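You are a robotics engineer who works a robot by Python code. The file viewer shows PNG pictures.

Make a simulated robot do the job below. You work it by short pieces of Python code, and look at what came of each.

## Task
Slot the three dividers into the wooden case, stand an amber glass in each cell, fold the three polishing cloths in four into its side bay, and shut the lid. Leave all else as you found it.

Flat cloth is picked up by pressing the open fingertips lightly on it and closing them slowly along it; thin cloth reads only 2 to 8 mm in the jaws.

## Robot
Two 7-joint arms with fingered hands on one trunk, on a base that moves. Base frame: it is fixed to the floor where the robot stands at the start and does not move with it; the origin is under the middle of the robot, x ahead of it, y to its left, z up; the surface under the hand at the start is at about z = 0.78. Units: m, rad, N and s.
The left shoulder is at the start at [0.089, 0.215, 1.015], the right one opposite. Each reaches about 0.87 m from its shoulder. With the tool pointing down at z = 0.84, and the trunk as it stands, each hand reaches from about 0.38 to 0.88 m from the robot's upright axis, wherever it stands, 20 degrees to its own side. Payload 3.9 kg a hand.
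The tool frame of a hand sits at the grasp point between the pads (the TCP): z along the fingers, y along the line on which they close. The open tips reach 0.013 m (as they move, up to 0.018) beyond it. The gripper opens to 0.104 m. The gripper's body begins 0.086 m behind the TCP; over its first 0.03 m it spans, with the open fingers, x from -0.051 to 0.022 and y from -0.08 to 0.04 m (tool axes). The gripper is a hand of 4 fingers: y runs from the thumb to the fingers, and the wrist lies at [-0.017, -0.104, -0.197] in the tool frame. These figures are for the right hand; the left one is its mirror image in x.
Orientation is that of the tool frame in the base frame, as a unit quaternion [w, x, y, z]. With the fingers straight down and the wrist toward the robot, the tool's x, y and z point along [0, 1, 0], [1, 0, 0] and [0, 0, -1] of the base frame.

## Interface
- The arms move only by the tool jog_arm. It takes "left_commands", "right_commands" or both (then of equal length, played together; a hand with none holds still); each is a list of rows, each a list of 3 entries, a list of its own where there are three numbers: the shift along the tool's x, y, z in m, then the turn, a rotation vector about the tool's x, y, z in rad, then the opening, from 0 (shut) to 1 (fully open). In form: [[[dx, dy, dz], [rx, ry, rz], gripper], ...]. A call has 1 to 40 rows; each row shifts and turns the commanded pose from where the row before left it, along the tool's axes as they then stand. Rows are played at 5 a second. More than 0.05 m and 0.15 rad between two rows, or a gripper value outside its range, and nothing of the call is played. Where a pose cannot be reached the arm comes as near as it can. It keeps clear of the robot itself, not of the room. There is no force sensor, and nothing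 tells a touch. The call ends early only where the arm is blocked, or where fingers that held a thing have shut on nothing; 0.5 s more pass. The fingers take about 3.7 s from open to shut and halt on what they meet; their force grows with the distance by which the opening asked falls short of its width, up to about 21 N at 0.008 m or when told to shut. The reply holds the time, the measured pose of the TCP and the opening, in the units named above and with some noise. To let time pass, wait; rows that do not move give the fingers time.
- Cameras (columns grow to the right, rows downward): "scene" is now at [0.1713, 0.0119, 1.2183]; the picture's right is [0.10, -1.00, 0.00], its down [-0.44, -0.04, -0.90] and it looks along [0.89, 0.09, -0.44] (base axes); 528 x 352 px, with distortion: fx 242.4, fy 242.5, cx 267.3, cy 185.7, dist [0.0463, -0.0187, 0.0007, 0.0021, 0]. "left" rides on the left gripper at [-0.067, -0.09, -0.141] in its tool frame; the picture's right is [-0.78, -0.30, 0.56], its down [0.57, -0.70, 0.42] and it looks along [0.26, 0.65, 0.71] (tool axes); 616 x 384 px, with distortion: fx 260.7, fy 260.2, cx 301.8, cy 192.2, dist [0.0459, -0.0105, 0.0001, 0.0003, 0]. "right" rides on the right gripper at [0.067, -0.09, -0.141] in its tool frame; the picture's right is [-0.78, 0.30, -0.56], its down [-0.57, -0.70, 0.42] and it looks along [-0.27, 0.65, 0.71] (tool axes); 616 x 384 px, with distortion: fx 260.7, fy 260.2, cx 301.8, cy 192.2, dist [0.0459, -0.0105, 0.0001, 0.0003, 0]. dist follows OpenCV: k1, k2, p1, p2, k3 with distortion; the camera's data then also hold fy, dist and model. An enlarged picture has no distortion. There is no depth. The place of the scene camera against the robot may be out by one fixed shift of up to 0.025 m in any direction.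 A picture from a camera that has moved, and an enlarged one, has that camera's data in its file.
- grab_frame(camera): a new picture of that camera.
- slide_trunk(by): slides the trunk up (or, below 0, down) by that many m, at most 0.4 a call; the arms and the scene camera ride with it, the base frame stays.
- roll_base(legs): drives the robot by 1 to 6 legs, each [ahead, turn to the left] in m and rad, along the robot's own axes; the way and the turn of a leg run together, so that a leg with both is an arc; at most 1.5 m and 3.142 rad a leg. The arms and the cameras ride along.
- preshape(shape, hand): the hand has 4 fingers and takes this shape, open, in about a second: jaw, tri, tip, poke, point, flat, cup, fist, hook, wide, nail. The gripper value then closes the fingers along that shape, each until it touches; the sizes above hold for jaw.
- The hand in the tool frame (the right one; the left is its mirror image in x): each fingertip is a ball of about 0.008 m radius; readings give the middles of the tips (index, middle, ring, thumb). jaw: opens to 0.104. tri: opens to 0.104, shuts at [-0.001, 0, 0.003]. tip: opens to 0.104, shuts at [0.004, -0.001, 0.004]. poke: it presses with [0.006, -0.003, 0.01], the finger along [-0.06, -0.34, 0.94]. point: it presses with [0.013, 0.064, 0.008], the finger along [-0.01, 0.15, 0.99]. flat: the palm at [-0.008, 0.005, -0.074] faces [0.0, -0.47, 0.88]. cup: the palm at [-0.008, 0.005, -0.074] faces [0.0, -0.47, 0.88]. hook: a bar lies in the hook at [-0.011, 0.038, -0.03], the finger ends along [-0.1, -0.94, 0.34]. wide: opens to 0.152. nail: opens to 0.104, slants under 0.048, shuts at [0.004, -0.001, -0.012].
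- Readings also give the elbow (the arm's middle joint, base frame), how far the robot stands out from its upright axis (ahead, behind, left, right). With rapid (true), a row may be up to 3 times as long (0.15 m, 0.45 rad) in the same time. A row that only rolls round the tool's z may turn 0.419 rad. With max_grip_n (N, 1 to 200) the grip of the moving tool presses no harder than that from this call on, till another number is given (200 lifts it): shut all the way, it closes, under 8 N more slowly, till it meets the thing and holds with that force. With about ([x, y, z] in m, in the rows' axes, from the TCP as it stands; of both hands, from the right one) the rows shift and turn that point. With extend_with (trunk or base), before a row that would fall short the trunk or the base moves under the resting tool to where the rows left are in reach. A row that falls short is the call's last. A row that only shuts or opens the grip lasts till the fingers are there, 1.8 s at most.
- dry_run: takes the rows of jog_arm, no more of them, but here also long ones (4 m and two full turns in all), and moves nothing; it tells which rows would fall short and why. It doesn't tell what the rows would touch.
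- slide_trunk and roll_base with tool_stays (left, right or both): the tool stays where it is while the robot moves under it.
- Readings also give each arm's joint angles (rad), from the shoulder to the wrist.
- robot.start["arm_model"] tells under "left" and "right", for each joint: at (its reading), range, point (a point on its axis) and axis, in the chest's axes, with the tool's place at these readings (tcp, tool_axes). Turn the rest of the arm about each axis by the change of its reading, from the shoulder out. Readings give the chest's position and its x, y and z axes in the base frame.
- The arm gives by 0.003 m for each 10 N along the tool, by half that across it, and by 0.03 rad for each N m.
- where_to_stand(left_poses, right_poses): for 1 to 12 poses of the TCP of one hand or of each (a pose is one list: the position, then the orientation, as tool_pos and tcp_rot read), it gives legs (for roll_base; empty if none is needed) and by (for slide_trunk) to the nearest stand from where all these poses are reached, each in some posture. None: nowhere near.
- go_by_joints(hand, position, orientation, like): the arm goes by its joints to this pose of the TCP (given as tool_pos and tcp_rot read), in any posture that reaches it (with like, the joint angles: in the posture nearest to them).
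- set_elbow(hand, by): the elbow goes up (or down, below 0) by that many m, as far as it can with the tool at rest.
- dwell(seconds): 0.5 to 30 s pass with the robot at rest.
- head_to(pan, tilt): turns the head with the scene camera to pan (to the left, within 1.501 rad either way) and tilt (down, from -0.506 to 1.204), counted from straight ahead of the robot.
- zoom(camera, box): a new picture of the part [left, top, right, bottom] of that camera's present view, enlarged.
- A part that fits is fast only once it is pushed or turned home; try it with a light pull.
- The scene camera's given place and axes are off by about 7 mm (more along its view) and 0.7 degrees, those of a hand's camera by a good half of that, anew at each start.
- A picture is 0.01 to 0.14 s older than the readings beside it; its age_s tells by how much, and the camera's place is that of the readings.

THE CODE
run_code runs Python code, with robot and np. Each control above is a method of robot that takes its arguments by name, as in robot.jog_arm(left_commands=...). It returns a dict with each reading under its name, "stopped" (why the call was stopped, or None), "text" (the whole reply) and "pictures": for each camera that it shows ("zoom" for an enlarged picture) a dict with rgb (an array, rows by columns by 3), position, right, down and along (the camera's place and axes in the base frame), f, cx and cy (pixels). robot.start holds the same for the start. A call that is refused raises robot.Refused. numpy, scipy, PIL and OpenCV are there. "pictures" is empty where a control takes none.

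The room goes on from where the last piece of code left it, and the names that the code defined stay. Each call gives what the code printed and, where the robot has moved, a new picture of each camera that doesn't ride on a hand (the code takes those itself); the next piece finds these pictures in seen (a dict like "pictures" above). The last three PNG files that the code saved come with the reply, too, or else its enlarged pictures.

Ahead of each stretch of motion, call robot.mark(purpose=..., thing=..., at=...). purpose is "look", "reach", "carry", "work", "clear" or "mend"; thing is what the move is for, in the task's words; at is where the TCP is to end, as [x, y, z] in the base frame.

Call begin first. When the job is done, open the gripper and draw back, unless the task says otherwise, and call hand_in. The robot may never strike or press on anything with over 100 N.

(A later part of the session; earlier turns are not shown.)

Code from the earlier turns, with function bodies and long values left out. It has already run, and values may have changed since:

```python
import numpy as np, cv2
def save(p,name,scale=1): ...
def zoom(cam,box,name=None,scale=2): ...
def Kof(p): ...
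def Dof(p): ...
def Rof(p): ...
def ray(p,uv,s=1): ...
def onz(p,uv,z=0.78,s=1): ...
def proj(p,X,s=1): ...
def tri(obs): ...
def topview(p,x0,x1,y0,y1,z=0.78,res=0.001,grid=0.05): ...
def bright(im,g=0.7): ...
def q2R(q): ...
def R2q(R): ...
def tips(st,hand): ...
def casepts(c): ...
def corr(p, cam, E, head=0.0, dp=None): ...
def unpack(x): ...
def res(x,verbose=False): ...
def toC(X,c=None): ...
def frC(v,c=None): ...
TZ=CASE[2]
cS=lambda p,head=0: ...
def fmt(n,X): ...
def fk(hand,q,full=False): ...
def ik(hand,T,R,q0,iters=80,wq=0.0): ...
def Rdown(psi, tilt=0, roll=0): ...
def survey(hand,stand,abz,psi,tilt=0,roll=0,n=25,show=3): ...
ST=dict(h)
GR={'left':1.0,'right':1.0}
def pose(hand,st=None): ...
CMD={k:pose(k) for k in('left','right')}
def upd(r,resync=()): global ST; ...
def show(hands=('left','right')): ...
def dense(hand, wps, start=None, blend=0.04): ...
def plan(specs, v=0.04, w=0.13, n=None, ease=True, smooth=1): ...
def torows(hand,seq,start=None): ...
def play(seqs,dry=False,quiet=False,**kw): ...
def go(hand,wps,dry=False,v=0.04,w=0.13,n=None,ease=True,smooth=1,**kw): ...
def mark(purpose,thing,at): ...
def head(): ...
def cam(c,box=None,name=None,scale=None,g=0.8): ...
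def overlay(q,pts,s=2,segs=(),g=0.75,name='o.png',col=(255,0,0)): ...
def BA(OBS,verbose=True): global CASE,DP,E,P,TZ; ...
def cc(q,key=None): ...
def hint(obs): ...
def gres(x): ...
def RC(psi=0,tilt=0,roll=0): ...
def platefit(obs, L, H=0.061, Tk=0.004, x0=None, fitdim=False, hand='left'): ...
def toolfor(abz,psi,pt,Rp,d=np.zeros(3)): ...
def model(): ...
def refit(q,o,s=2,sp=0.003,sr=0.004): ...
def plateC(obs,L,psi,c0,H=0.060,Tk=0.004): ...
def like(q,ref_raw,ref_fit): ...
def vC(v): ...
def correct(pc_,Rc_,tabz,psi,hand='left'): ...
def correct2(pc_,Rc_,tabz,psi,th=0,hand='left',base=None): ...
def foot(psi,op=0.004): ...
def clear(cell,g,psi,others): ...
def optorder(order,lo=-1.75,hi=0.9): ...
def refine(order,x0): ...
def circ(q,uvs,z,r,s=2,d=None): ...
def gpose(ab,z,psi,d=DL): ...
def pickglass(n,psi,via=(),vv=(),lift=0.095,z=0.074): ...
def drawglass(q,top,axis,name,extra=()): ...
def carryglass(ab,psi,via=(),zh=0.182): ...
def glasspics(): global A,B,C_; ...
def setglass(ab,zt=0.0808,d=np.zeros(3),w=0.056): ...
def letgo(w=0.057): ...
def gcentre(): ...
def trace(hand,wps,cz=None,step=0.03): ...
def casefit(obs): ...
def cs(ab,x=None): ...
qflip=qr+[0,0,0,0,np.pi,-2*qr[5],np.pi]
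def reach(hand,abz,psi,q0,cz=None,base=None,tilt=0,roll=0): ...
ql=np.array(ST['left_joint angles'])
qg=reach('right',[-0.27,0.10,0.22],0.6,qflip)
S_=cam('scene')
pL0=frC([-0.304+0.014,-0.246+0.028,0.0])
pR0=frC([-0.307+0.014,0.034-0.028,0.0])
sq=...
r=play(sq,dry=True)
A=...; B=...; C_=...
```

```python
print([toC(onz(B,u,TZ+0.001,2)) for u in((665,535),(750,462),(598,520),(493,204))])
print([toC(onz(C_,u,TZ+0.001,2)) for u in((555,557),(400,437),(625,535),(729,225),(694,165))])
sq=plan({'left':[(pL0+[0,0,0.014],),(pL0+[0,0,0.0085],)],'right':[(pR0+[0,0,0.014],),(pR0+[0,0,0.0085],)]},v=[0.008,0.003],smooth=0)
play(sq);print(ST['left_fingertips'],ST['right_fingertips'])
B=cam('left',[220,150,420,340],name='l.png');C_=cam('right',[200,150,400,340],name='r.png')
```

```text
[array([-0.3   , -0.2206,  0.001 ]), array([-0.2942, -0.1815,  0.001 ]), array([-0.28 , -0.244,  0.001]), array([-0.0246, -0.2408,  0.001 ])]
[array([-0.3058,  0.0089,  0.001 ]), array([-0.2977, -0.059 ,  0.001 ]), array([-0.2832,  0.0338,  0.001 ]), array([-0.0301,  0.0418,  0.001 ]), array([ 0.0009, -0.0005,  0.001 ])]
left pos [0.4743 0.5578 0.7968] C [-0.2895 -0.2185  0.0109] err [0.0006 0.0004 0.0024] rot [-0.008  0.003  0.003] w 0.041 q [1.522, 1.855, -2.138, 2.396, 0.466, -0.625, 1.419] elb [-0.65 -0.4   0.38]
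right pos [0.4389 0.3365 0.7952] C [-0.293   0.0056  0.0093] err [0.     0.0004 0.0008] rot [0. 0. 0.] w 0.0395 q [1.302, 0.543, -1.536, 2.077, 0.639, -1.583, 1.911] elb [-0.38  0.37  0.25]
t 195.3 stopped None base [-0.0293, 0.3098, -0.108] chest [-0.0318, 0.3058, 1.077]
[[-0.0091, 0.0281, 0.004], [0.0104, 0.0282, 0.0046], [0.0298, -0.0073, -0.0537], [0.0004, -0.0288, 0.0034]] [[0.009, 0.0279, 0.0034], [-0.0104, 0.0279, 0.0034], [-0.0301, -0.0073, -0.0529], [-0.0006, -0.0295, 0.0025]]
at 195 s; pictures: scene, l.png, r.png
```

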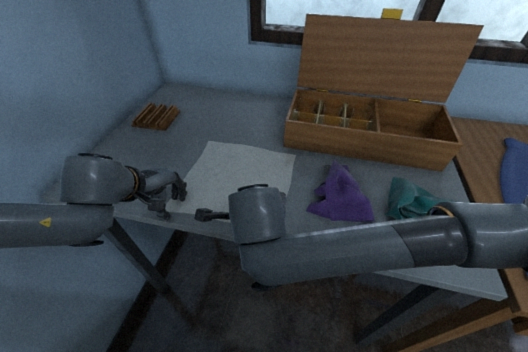

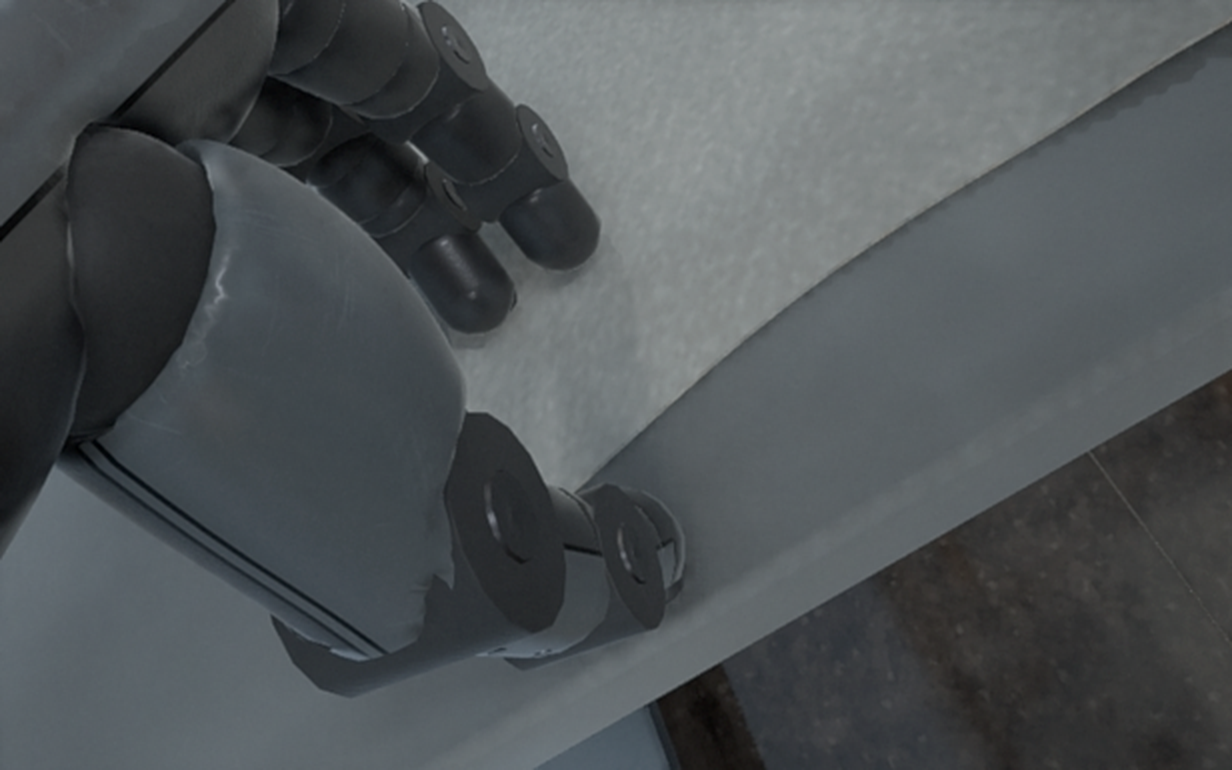

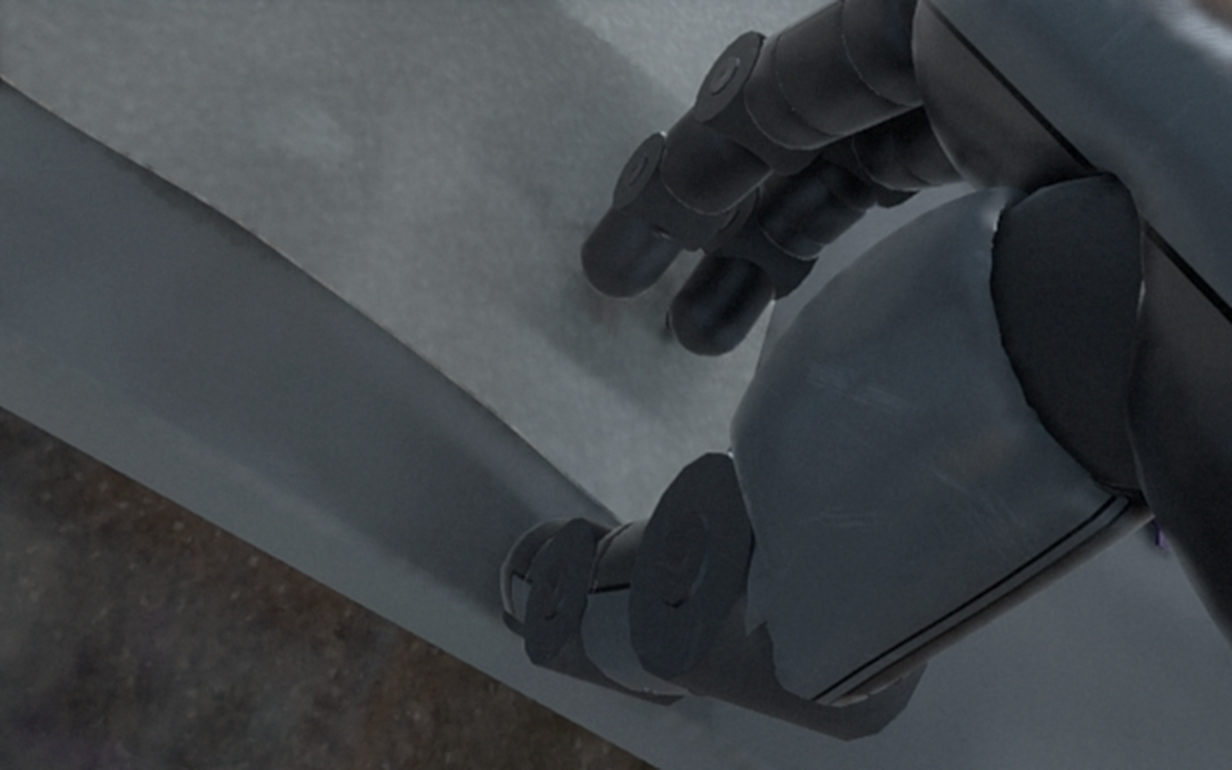

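```python
pl,Rl=CMD['left'];pr,Rr=CMD['right'];pr=pr+[0,0,-0.002]
gs=[0.39,0.34,0.28,0.22,0.16,0.10,0.05,0.0,0.0,0.0,0.0]
play({'left':[(pl,Rl,g) for g in gs],'right':[(pr,Rr,g) for g in gs]},max_grip_n=200)
print(ST['left_fingertips'],ST['right_fingertips'])
B=cam('left',[220,150,420,340],name='l.png');C_=cam('right',[200,150,400,340],name='r.png');A=cam('scene',[140,170,230,230],name='z.png')
```

```text
left pos [0.4736 0.5572 0.7967] C [-0.2901 -0.2178  0.0108] err [-0.0001 -0.0002  0.0023] rot [-0.004  0.005  0.005] w 0.0057 q [1.527, 1.855, -2.142, 2.398, 0.471, -0.625, 1.415] elb [-0.65 -0.4   0.38]
right pos [0.4387 0.3364 0.7938] C [-0.2932  0.0057  0.0079] err [-0.0002  0.0003  0.0014] rot [0. 0. 0.] w 0.0023 q [1.3, 0.543, -1.539, 2.075, 0.634, -1.581, 1.913] elb [-0.38  0.37  0.25]
t 199.0 stopped None base [-0.0293, 0.3098, -0.108] chest [-0.032, 0.3057, 1.077]
[[-0.0085, 0.0109, 0.0042], [0.0109, 0.0073, 0.0025], [0.0299, -0.004, -0.0644], [-0.001, -0.0044, 0.0]] [[0.0082, 0.0089, 0.0044], [-0.0106, 0.0026, 0.0009], [-0.03, -0.0052, -0.0634], [0.0011, 0.0032, -0.0021]]
at 199 s; pictures: scene, l.png, r.png, z.png
```

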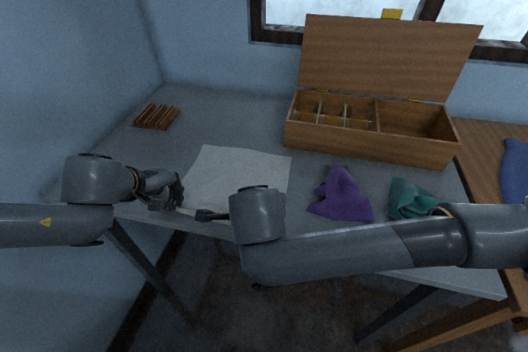

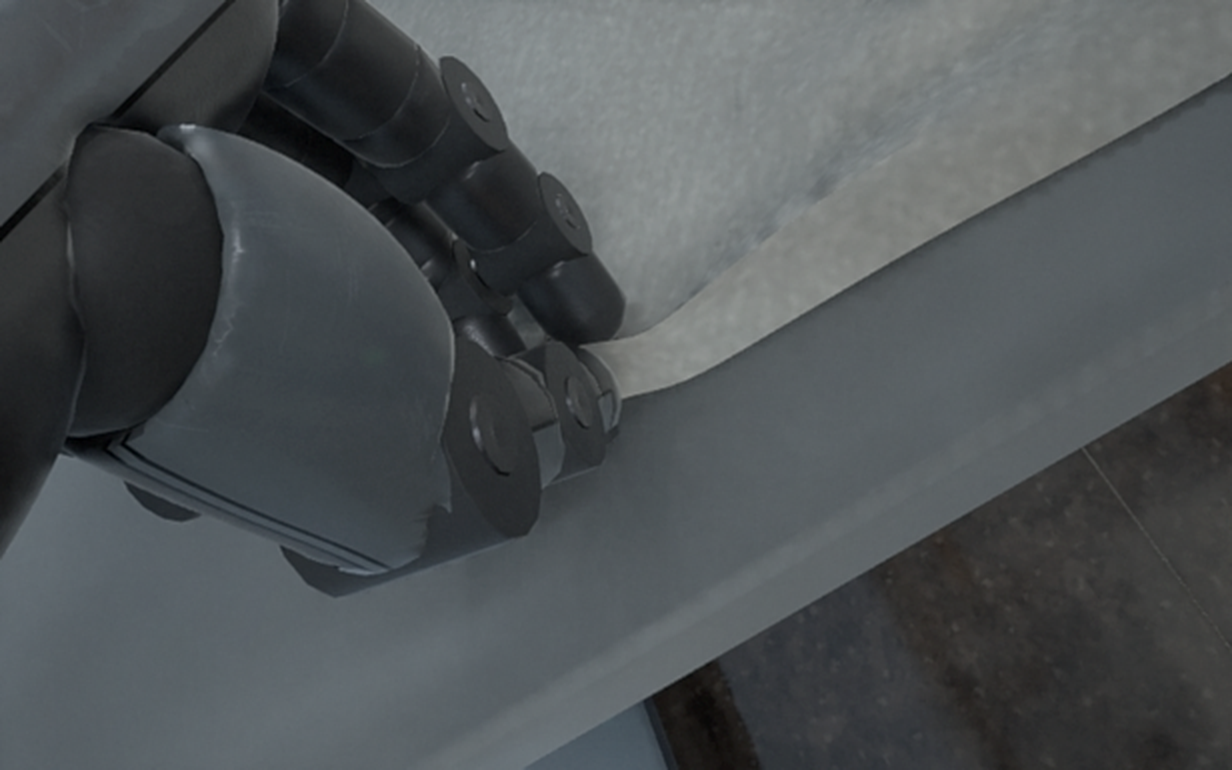

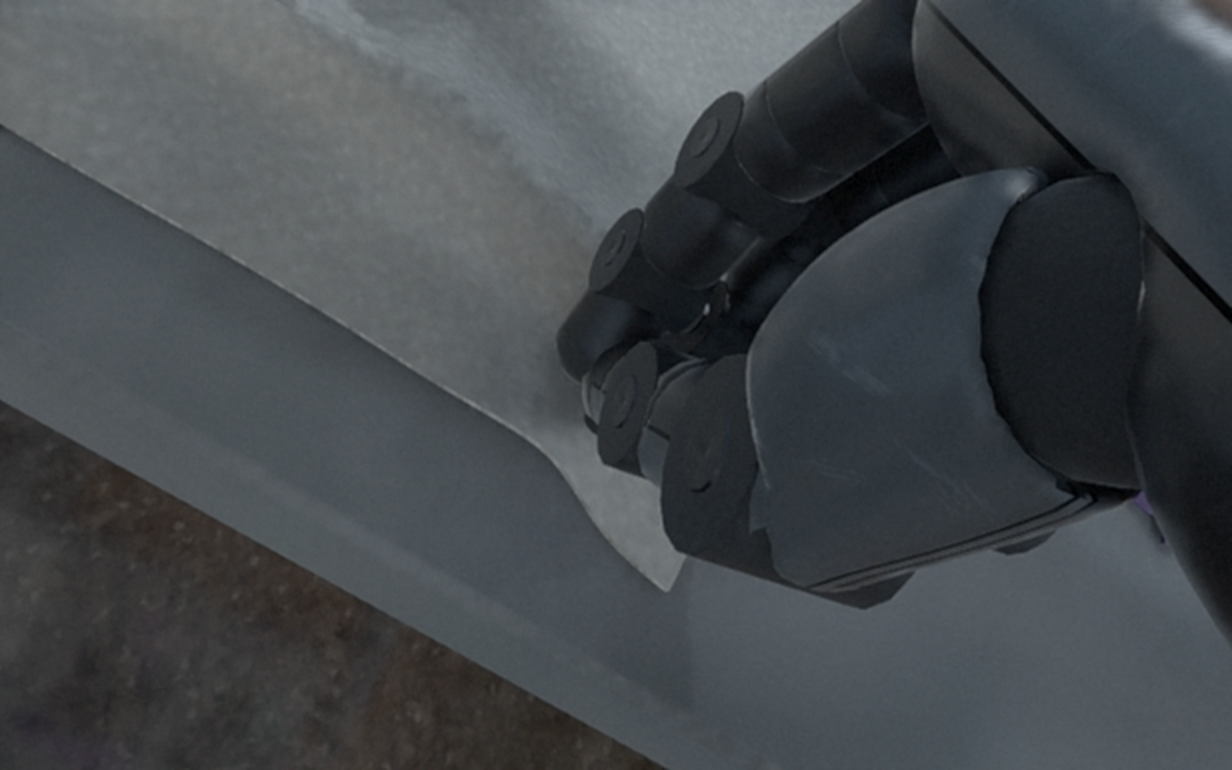

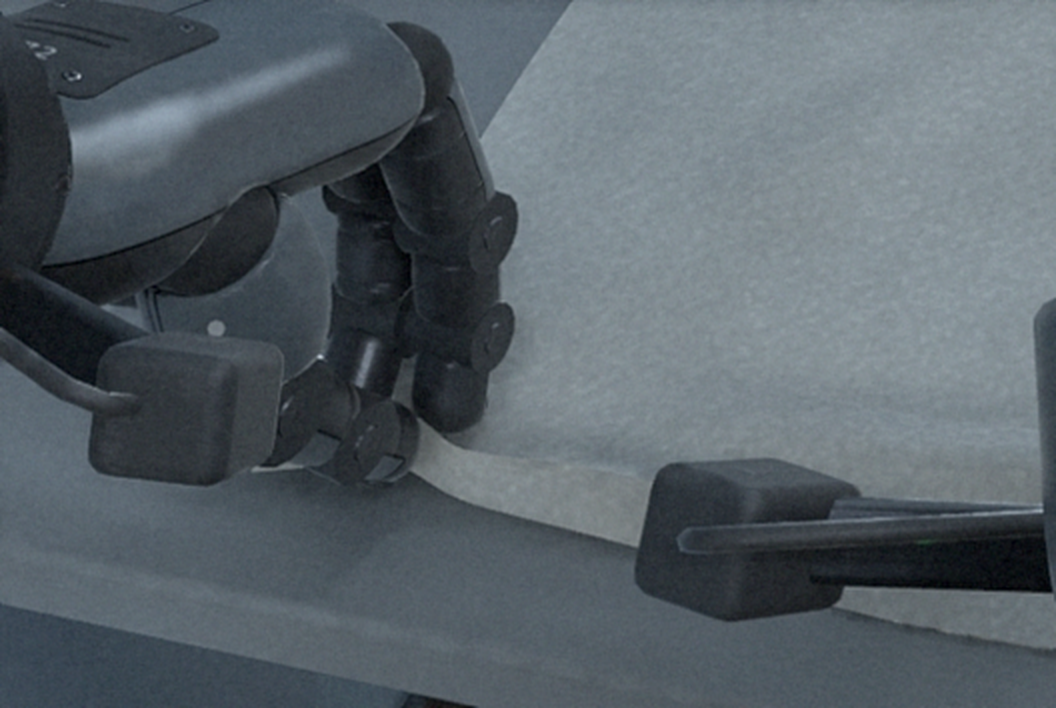

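```python
eR=[toC(onz(C_,u,TZ+0.001,2)) for u in((668,591),(590,515),(535,445),(0,125))];print(eR)
print([toC(onz(B,u,TZ+0.001,2)) for u in((622,400),(690,380),(1232,72))])
e0=eR[1][0]
pR1=frC([e0+0.019,0.006,0.0]);Rt=RC(0,0.05)
mark('mend','white polishing cloth',pR1+[0,0,0.006])
go('right',[(CMD['right'][0]+[0,0,0.010],None,0.0),(pR1+[0,0,0.017],Rt,0.3)],v=0.006,smooth=0,quiet=True)
play({'right':[(pR1+[0,0,z],Rt,0.3) for z in(0.017,0.017,0.013,0.009,0.0055)]})
print(ST['right_fingertips']);C_=cam('right',[200,150,400,340],name='r.png')
```

```text
[array([-0.3134,  0.0266,  0.001 ]), array([-0.3094,  0.0089,  0.001 ]), array([-0.3042, -0.0044,  0.001 ]), array([-0.3062, -0.0942,  0.001 ])]
[array([-0.294, -0.214,  0.001]), array([-0.2978, -0.202 ,  0.001 ]), array([-0.304 , -0.1157,  0.001 ])]
STOPPED stopped in row 2 (right hand): the held thing left the tool; the commanded pose is now the measured one
time: 200.2
left_tool_pos: [0.4736, 0.5573, 0.797]
left_tcp_rot: [-0.001, 0.757, 0.653, 0.001]
left_grip_width: 0.0042
left_shape: tri
left_fingertips: [[-0.0085, 0.0109, 0.0042], [0.0109, 0.0073, 0.0025], [0.0299, -0.004, -0.0644], [0.0007, -0.004, -0.0004]]
left_joint angles: [1.529, 1.855, -2.142, 2.402, 0.48, -0.628, 1.41]
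left_elbow: [0.141, 0.7881, 1.1641]
right_tool_pos: [0.4386, 0.3363, 0.
right pos [0.4412 0.336  0.7942] C [-0.2907  0.0058  0.0083] err [-0.0003  0.0003  0.0028] rot [ 0.002  0.003 -0.001] w 0.0327 q [1.295, 0.541, -1.56, 2.082, 0.572, -1.592, 1.932] elb [-0.38  0.37  0.24]
t 201.8 stopped None base [-0.0293, 0.3098, -0.108] chest [-0.0321, 0.3058, 1.0771]
[[0.0091, 0.0215, 0.0036], [-0.0107, 0.0235, 0.0043], [-0.0299, -0.0066, -0.0536], [-0.0013, -0.0248, 0.0024]]
at 202 s; pictures: scene, r.png
```

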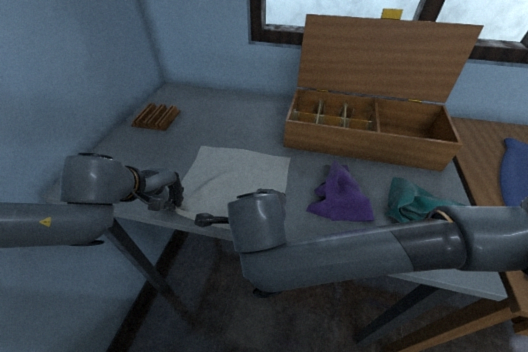

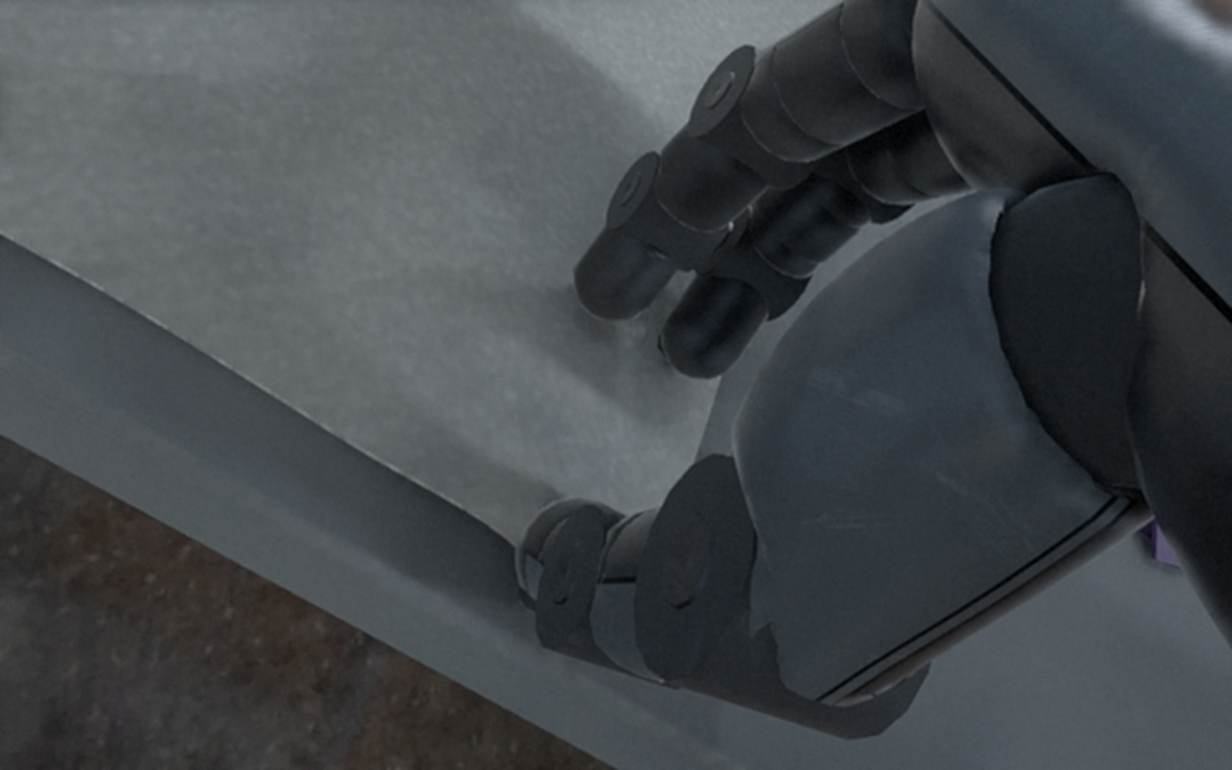

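```python
pr,Rr=CMD['right']
play({'right':[(pr,Rr,g) for g in [0.26,0.21,0.16,0.10,0.05,0.0,0.0,0.0]]})
print(ST['left_grip_width'],ST['left_fingertips'],ST['right_fingertips'])
B=cam('left',[220,150,420,340],name='l.png');C_=cam('right',[200,150,400,340],name='r.png')
```

```text
right pos [0.4416 0.3362 0.7934] C [-0.2903  0.0055  0.0075] err [0.0001 0.0005 0.002 ] rot [-0.004  0.004 -0.001] w 0.0072 q [1.295, 0.539, -1.564, 2.082, 0.567, -1.592, 1.936] elb [-0.38  0.37  0.24]
t 204.0 stopped None base [-0.0293, 0.3098, -0.108] chest [-0.0319, 0.3058, 1.077]
0.0034 [[-0.0079, 0.0091, 0.0033], [0.0109, 0.0073, 0.0025], [0.0299, -0.004, -0.0644], [-0.0003, -0.0038, 0.0011]] [[0.0075, 0.0107, 0.0044], [-0.0107, 0.0085, 0.0012], [-0.0308, -0.0052, -0.0647], [0.0022, -0.0052, 0.0001]]
at 204 s; pictures: scene, l.png, r.png
```

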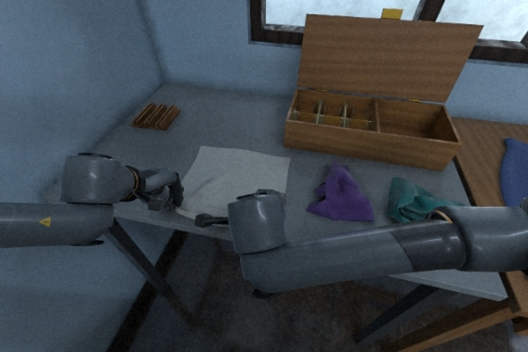

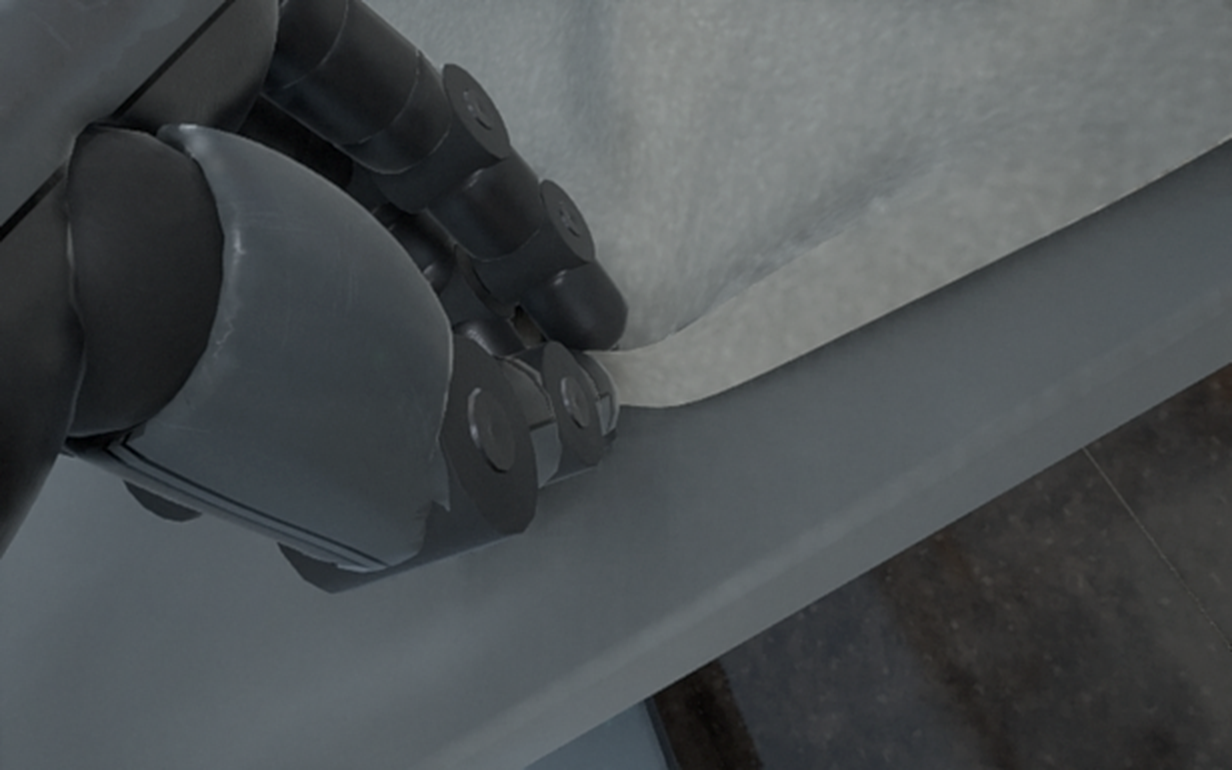

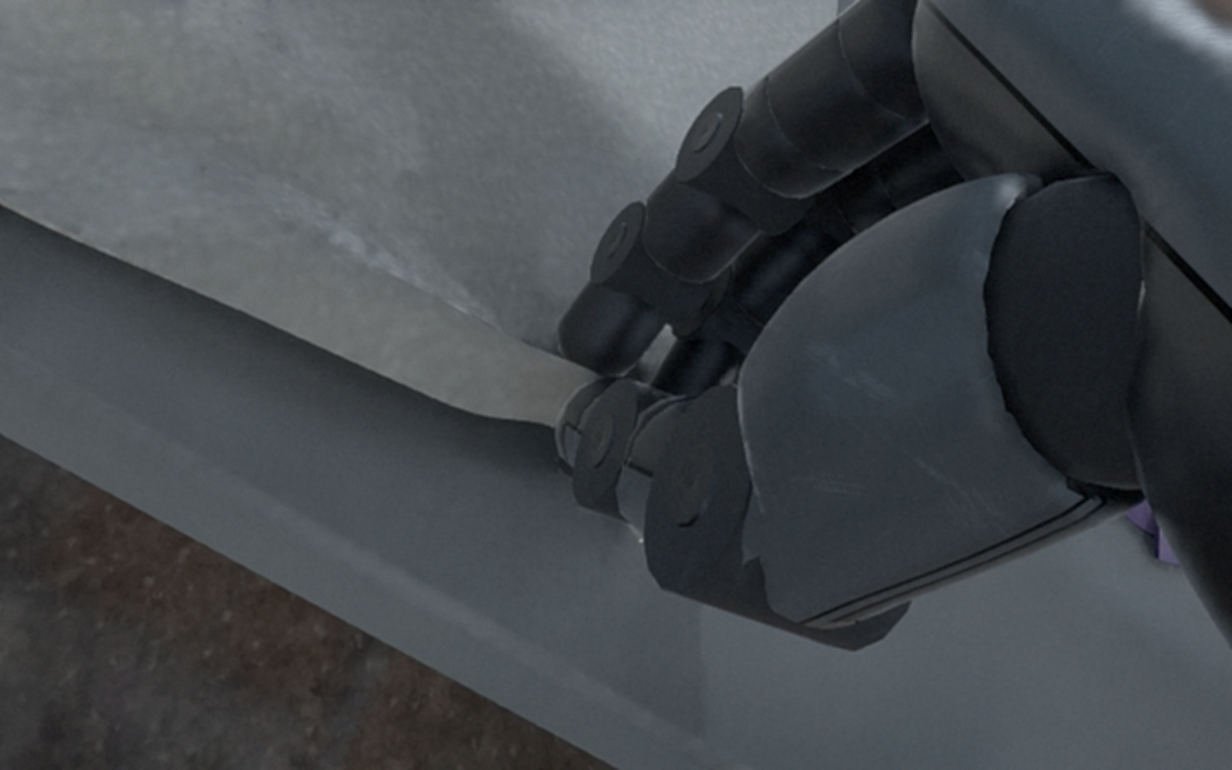

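```python
S_=cam('scene');print([toC(onz(S_,u,TZ+0.001)) for u in((200,147),(291,157))])
def two(wl,wr,dry=False,v=0.03,w=0.13,smooth=1,**kw):
    return play(plan({'left':wl,'right':wr},v=v,w=w,smooth=smooth),dry,**kw)
wl=[(frC([-0.285,-0.219,0.04]),),(frC([-0.245,-0.22,0.095]),),(frC([-0.18,-0.22,0.12]),)]
wr=[(frC([-0.285,0.006,0.04]),),(frC([-0.245,0.007,0.095]),RC(0)),(frC([-0.18,0.007,0.12]),)]
r=two(wl,wr,dry=True)
if 'every row' in r['text']:
    mark('work','white polishing cloth',frC([-0.07,-0.22,0.02]))
    two(wl,wr,v=[0.012,0.025,0.025])
    print(ST['left_fingertips'],ST['right_fingertips'])
    A=cam('scene',[140,100,320,230],name='z.png');B=cam('left',name='l.png');C_=cam('right',name='r.png')
```

```text
[array([-0.0603, -0.2502,  0.001 ]), array([-0.0395,  0.0299,  0.001 ])]
dry 8 every row is in reach
left fingertips at the last pose, as now bent (base frame): [[0.592, 0.534, 0.904], [0.591, 0.553, 0.907], [0.583, 0.573, 0.973], [0.579, 0.544, 0.907]]
right fingertips at the last pose, as now bent (base frame): [[0.563, 0.325, 0.901], [0.557, 0.307, 0.903], [0.542, 0.29, 0.97], [0.546, 0.322, 0.905]]
left pos [0.5834 0.543  0.909 ] C [-0.1794 -0.2194  0.1231] err [ 0.0005 -0.0007  0.0031] rot [-0.006  0.     0.005] w 0.0027 q [1.742, 1.67, -1.897, 2.145, 1.161, -0.77, 1.009] elb [-0.6  -0.38  0.4 ]
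right pos [0.5509 0.3188 0.9057] C [-0.1797  0.0072  0.1198] err [ 0.0003 -0.0002 -0.0002] rot [ 0.003 -0.003  0.   ] w 0.0042 q [1.457, 0.578, -1.316, 1.813, 0.887, -1.517, 1.588] elb [-0.37  0.36  0.3 ]
t 206.5 stopped None base [-0.0293, 0.3098, -0.108] chest [-0.0311, 0.3062, 1.0775]
[[-0.0079, 0.0091, 0.0033], [0.0112, 0.0066, 0.0028], [0.0299, -0.004, -0.0644], [-0.0003, -0.0038, 0.0011]] [[0.0075, 0.0107, 0.0044], [-0.0108, 0.003, 0.0008], [-0.0308, -0.0052, -0.0647], [0.0027, -0.0043, 0.0]]
at 207 s; pictures: scene, z.png, l.png, r.png
```

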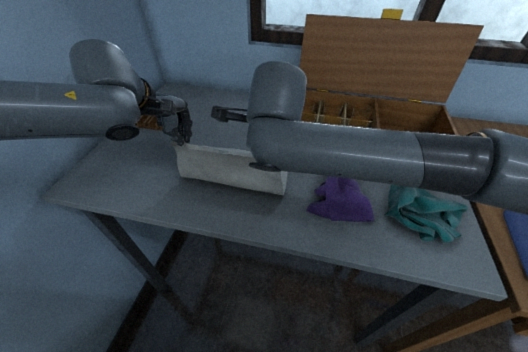

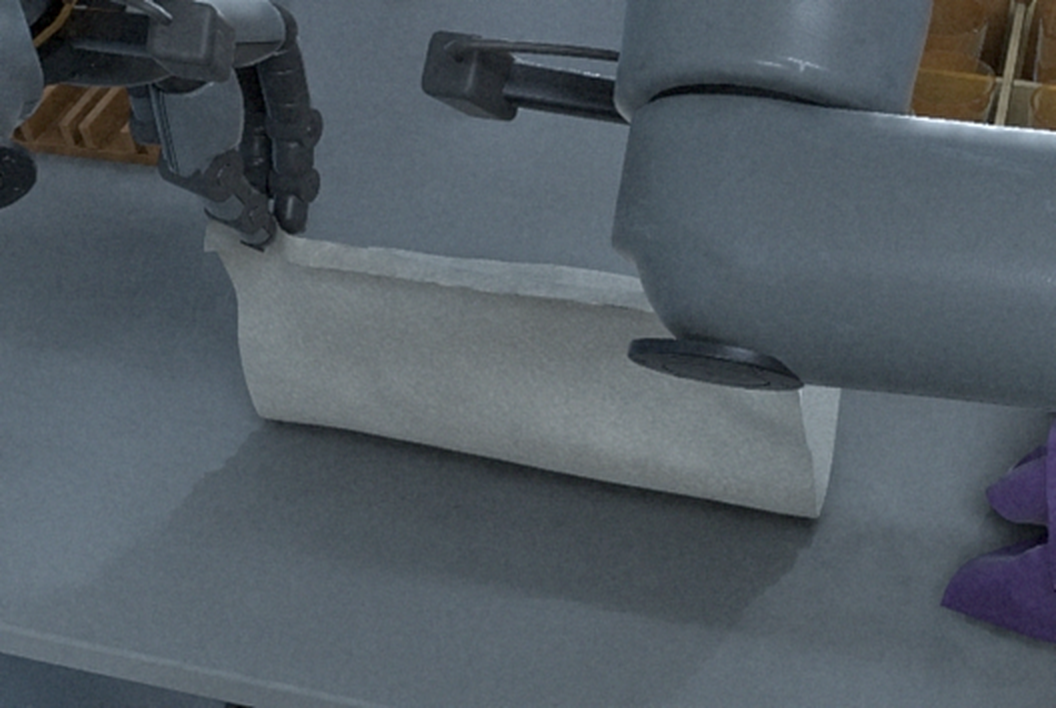

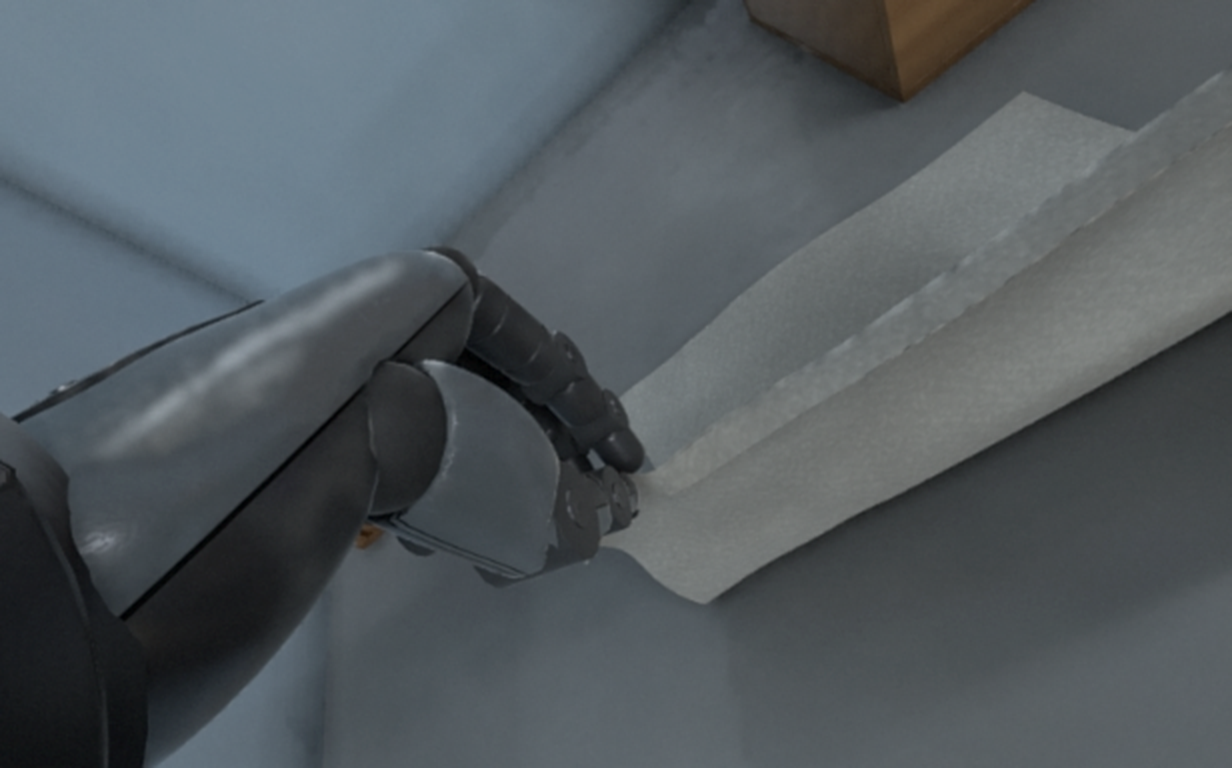

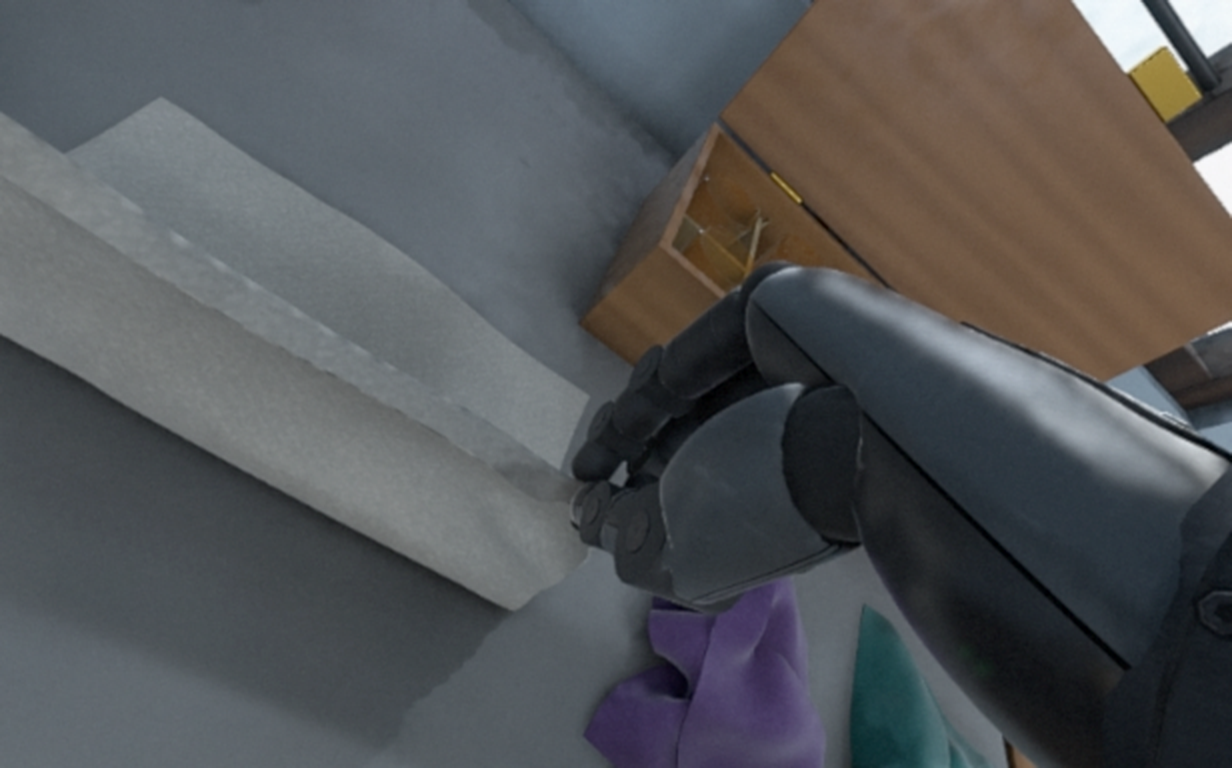

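```python
print('FL',toC(onz(C_,(161,97),TZ+0.001,2)),'FR',toC(onz(C_,(589,394),TZ+0.001,2)),toC(onz(B,(1024,92),TZ+0.001,2)),'mid',toC(onz(C_,(410,258),TZ+0.001,2)),'case',toC(onz(C_,(581,323),TZ,2)),toC(onz(B,(903,101),TZ,2)))
print('bend',toC(tri([(B,(707,603),2),(A,(262,417),2)])[0]),toC(tri([(C_,(515,610),2),(A,(818,518),2)])[0]))
print('corner L',toC(onz(A,(204,250),TZ+0.113,2)))
```

```text
FL [-0.0522 -0.2455  0.001 ] FR [-0.046   0.0288  0.001 ] [-0.0446  0.0247  0.001 ] mid [-0.0416 -0.1107  0.001 ] case [0.005  0.0017 0.    ] [ 0.0082 -0.0042  0.    ]
bend [-0.1877 -0.2506 -0.0009] [-0.1911  0.0356  0.0058]
corner L [-0.1946 -0.2421  0.113 ]
at 207 s; pictures: none, as the robot has not moved
```

```python
wl=[(frC([-0.128,-0.221,0.09]),),(frC([-0.088,-0.2215,0.048]),),(frC([-0.077,-0.2215,0.017]),)]
wr=[(frC([-0.124,0.006,0.09]),),(frC([-0.083,0.005,0.048]),),(frC([-0.071,0.005,0.016]),)]
two(wl,wr,v=[0.025,0.02,0.012])
A=cam('scene',[140,100,320,230],name='z.png');B=cam('left',name='l.png');C_=cam('right',name='r.png')
```

```text
left pos [0.6857 0.5295 0.8068] C [-0.0762 -0.2205  0.0209] err [ 0.0006 -0.0011  0.0039] rot [-0.006 -0.002  0.002] w 0.0027 q [1.564, 1.246, -1.958, 1.649, 1.117, -0.522, 1.072] elb [-0.49 -0.34  0.36]
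right pos [0.6583 0.3056 0.8011] C [-0.0715  0.005   0.0152] err [-0.0005  0.0001 -0.0008] rot [0.005 0.004 0.   ] w 0.0042 q [1.384, 0.36, -1.447, 1.257, 0.822, -1.166, 1.415] elb [-0.37  0.31  0.26]
t 209.1 stopped None base [-0.0293, 0.3098, -0.108] chest [-0.0314, 0.306, 1.0776]
at 209 s; pictures: scene, z.png, l.png, r.png
```

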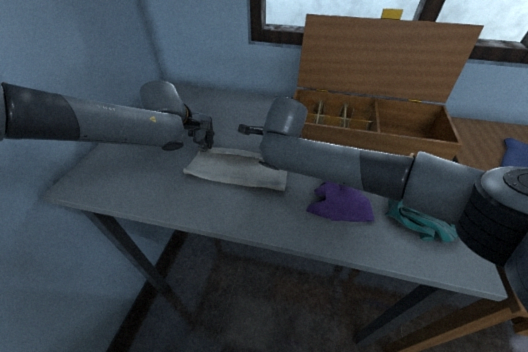

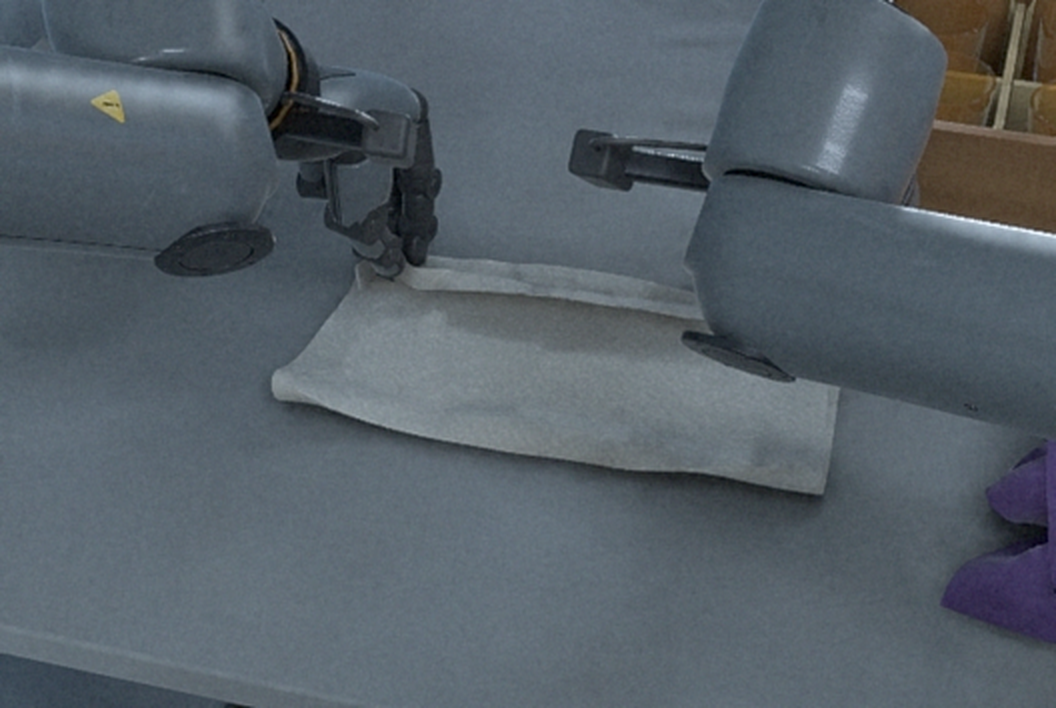

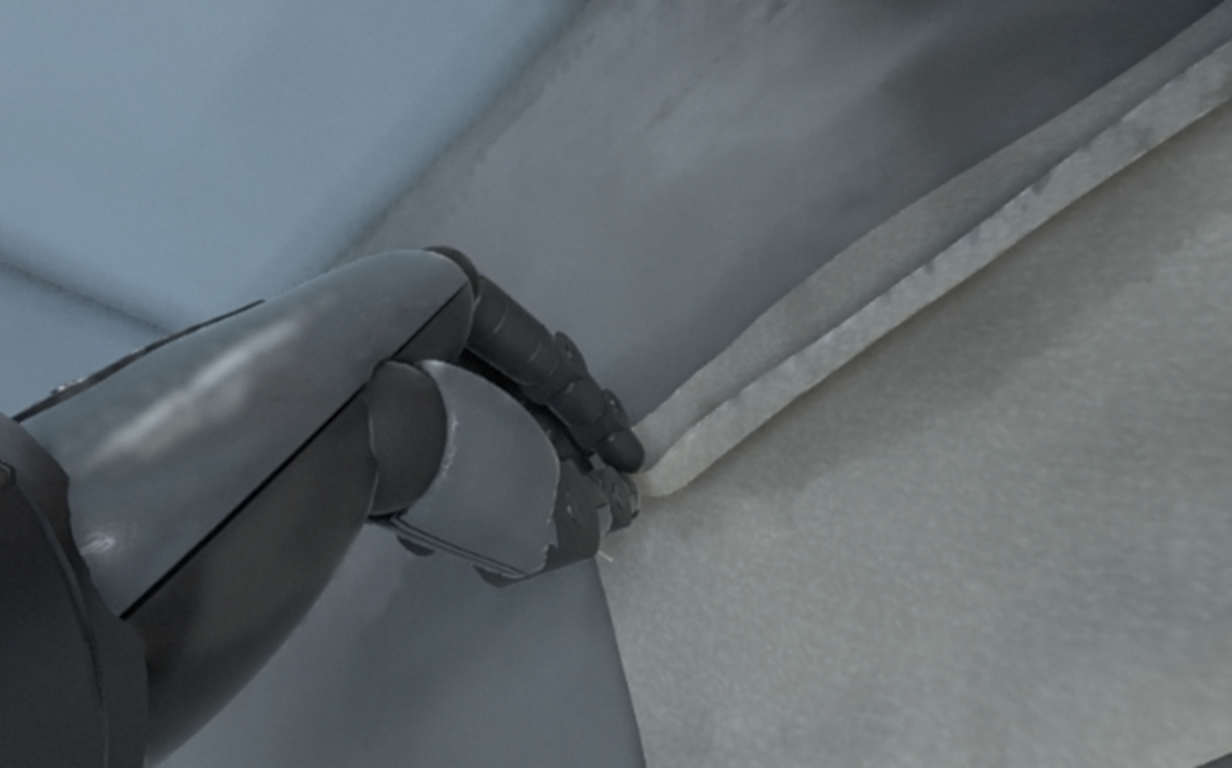

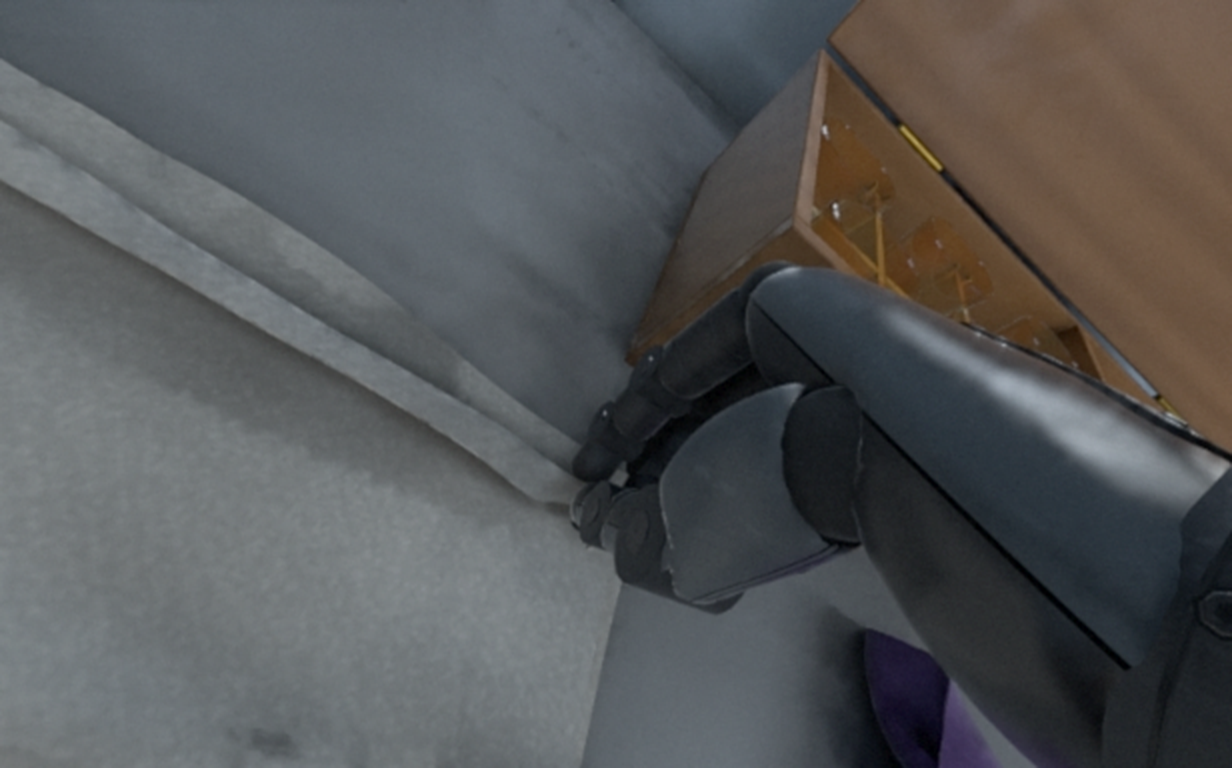

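```python
CMD['left']=(CMD['left'][0]+[0,0,0.0028],CMD['left'][1])
_play=play
def play(seqs,dry=False,quiet=False,**kw):
    r=_play(seqs,dry,quiet,**kw)
    if not dry and r['stopped']:
        for k in CMD: CMD[k]=pose(k)
    return r
pl,Rl=CMD['left'];pr,Rr=CMD['right']
mark('clear','white polishing cloth',pl+[0,0,0.05])
play({'left':[(pl,Rl,0.28)],'right':[(pr,Rr,0.28)]})
A=cam('scene',[140,100,320,230],name='z.png');B=cam('left',name='l.png');C_=cam('right',name='r.png')
```

```text
left pos [0.6857 0.5295 0.8053] C [-0.0762 -0.2205  0.0194] err [ 0.0006 -0.0011 -0.0004] rot [-0.006 -0.002  0.002] w 0.03 q [1.56, 1.244, -1.958, 1.649, 1.115, -0.522, 1.073] elb [-0.49 -0.34  0.36]
right pos [0.6584 0.3055 0.8012] C [-0.0714  0.0051  0.0153] err [-0.0004 -0.     -0.0007] rot [0.005 0.004 0.   ] w 0.0293 q [1.384, 0.36, -1.447, 1.257, 0.822, -1.166, 1.415] elb [-0.37  0.31  0.26]
t 210.6 stopped None base [-0.0293, 0.3098, -0.108] chest [-0.0313, 0.3062, 1.0776]
at 211 s; pictures: scene, z.png, l.png, r.png
```

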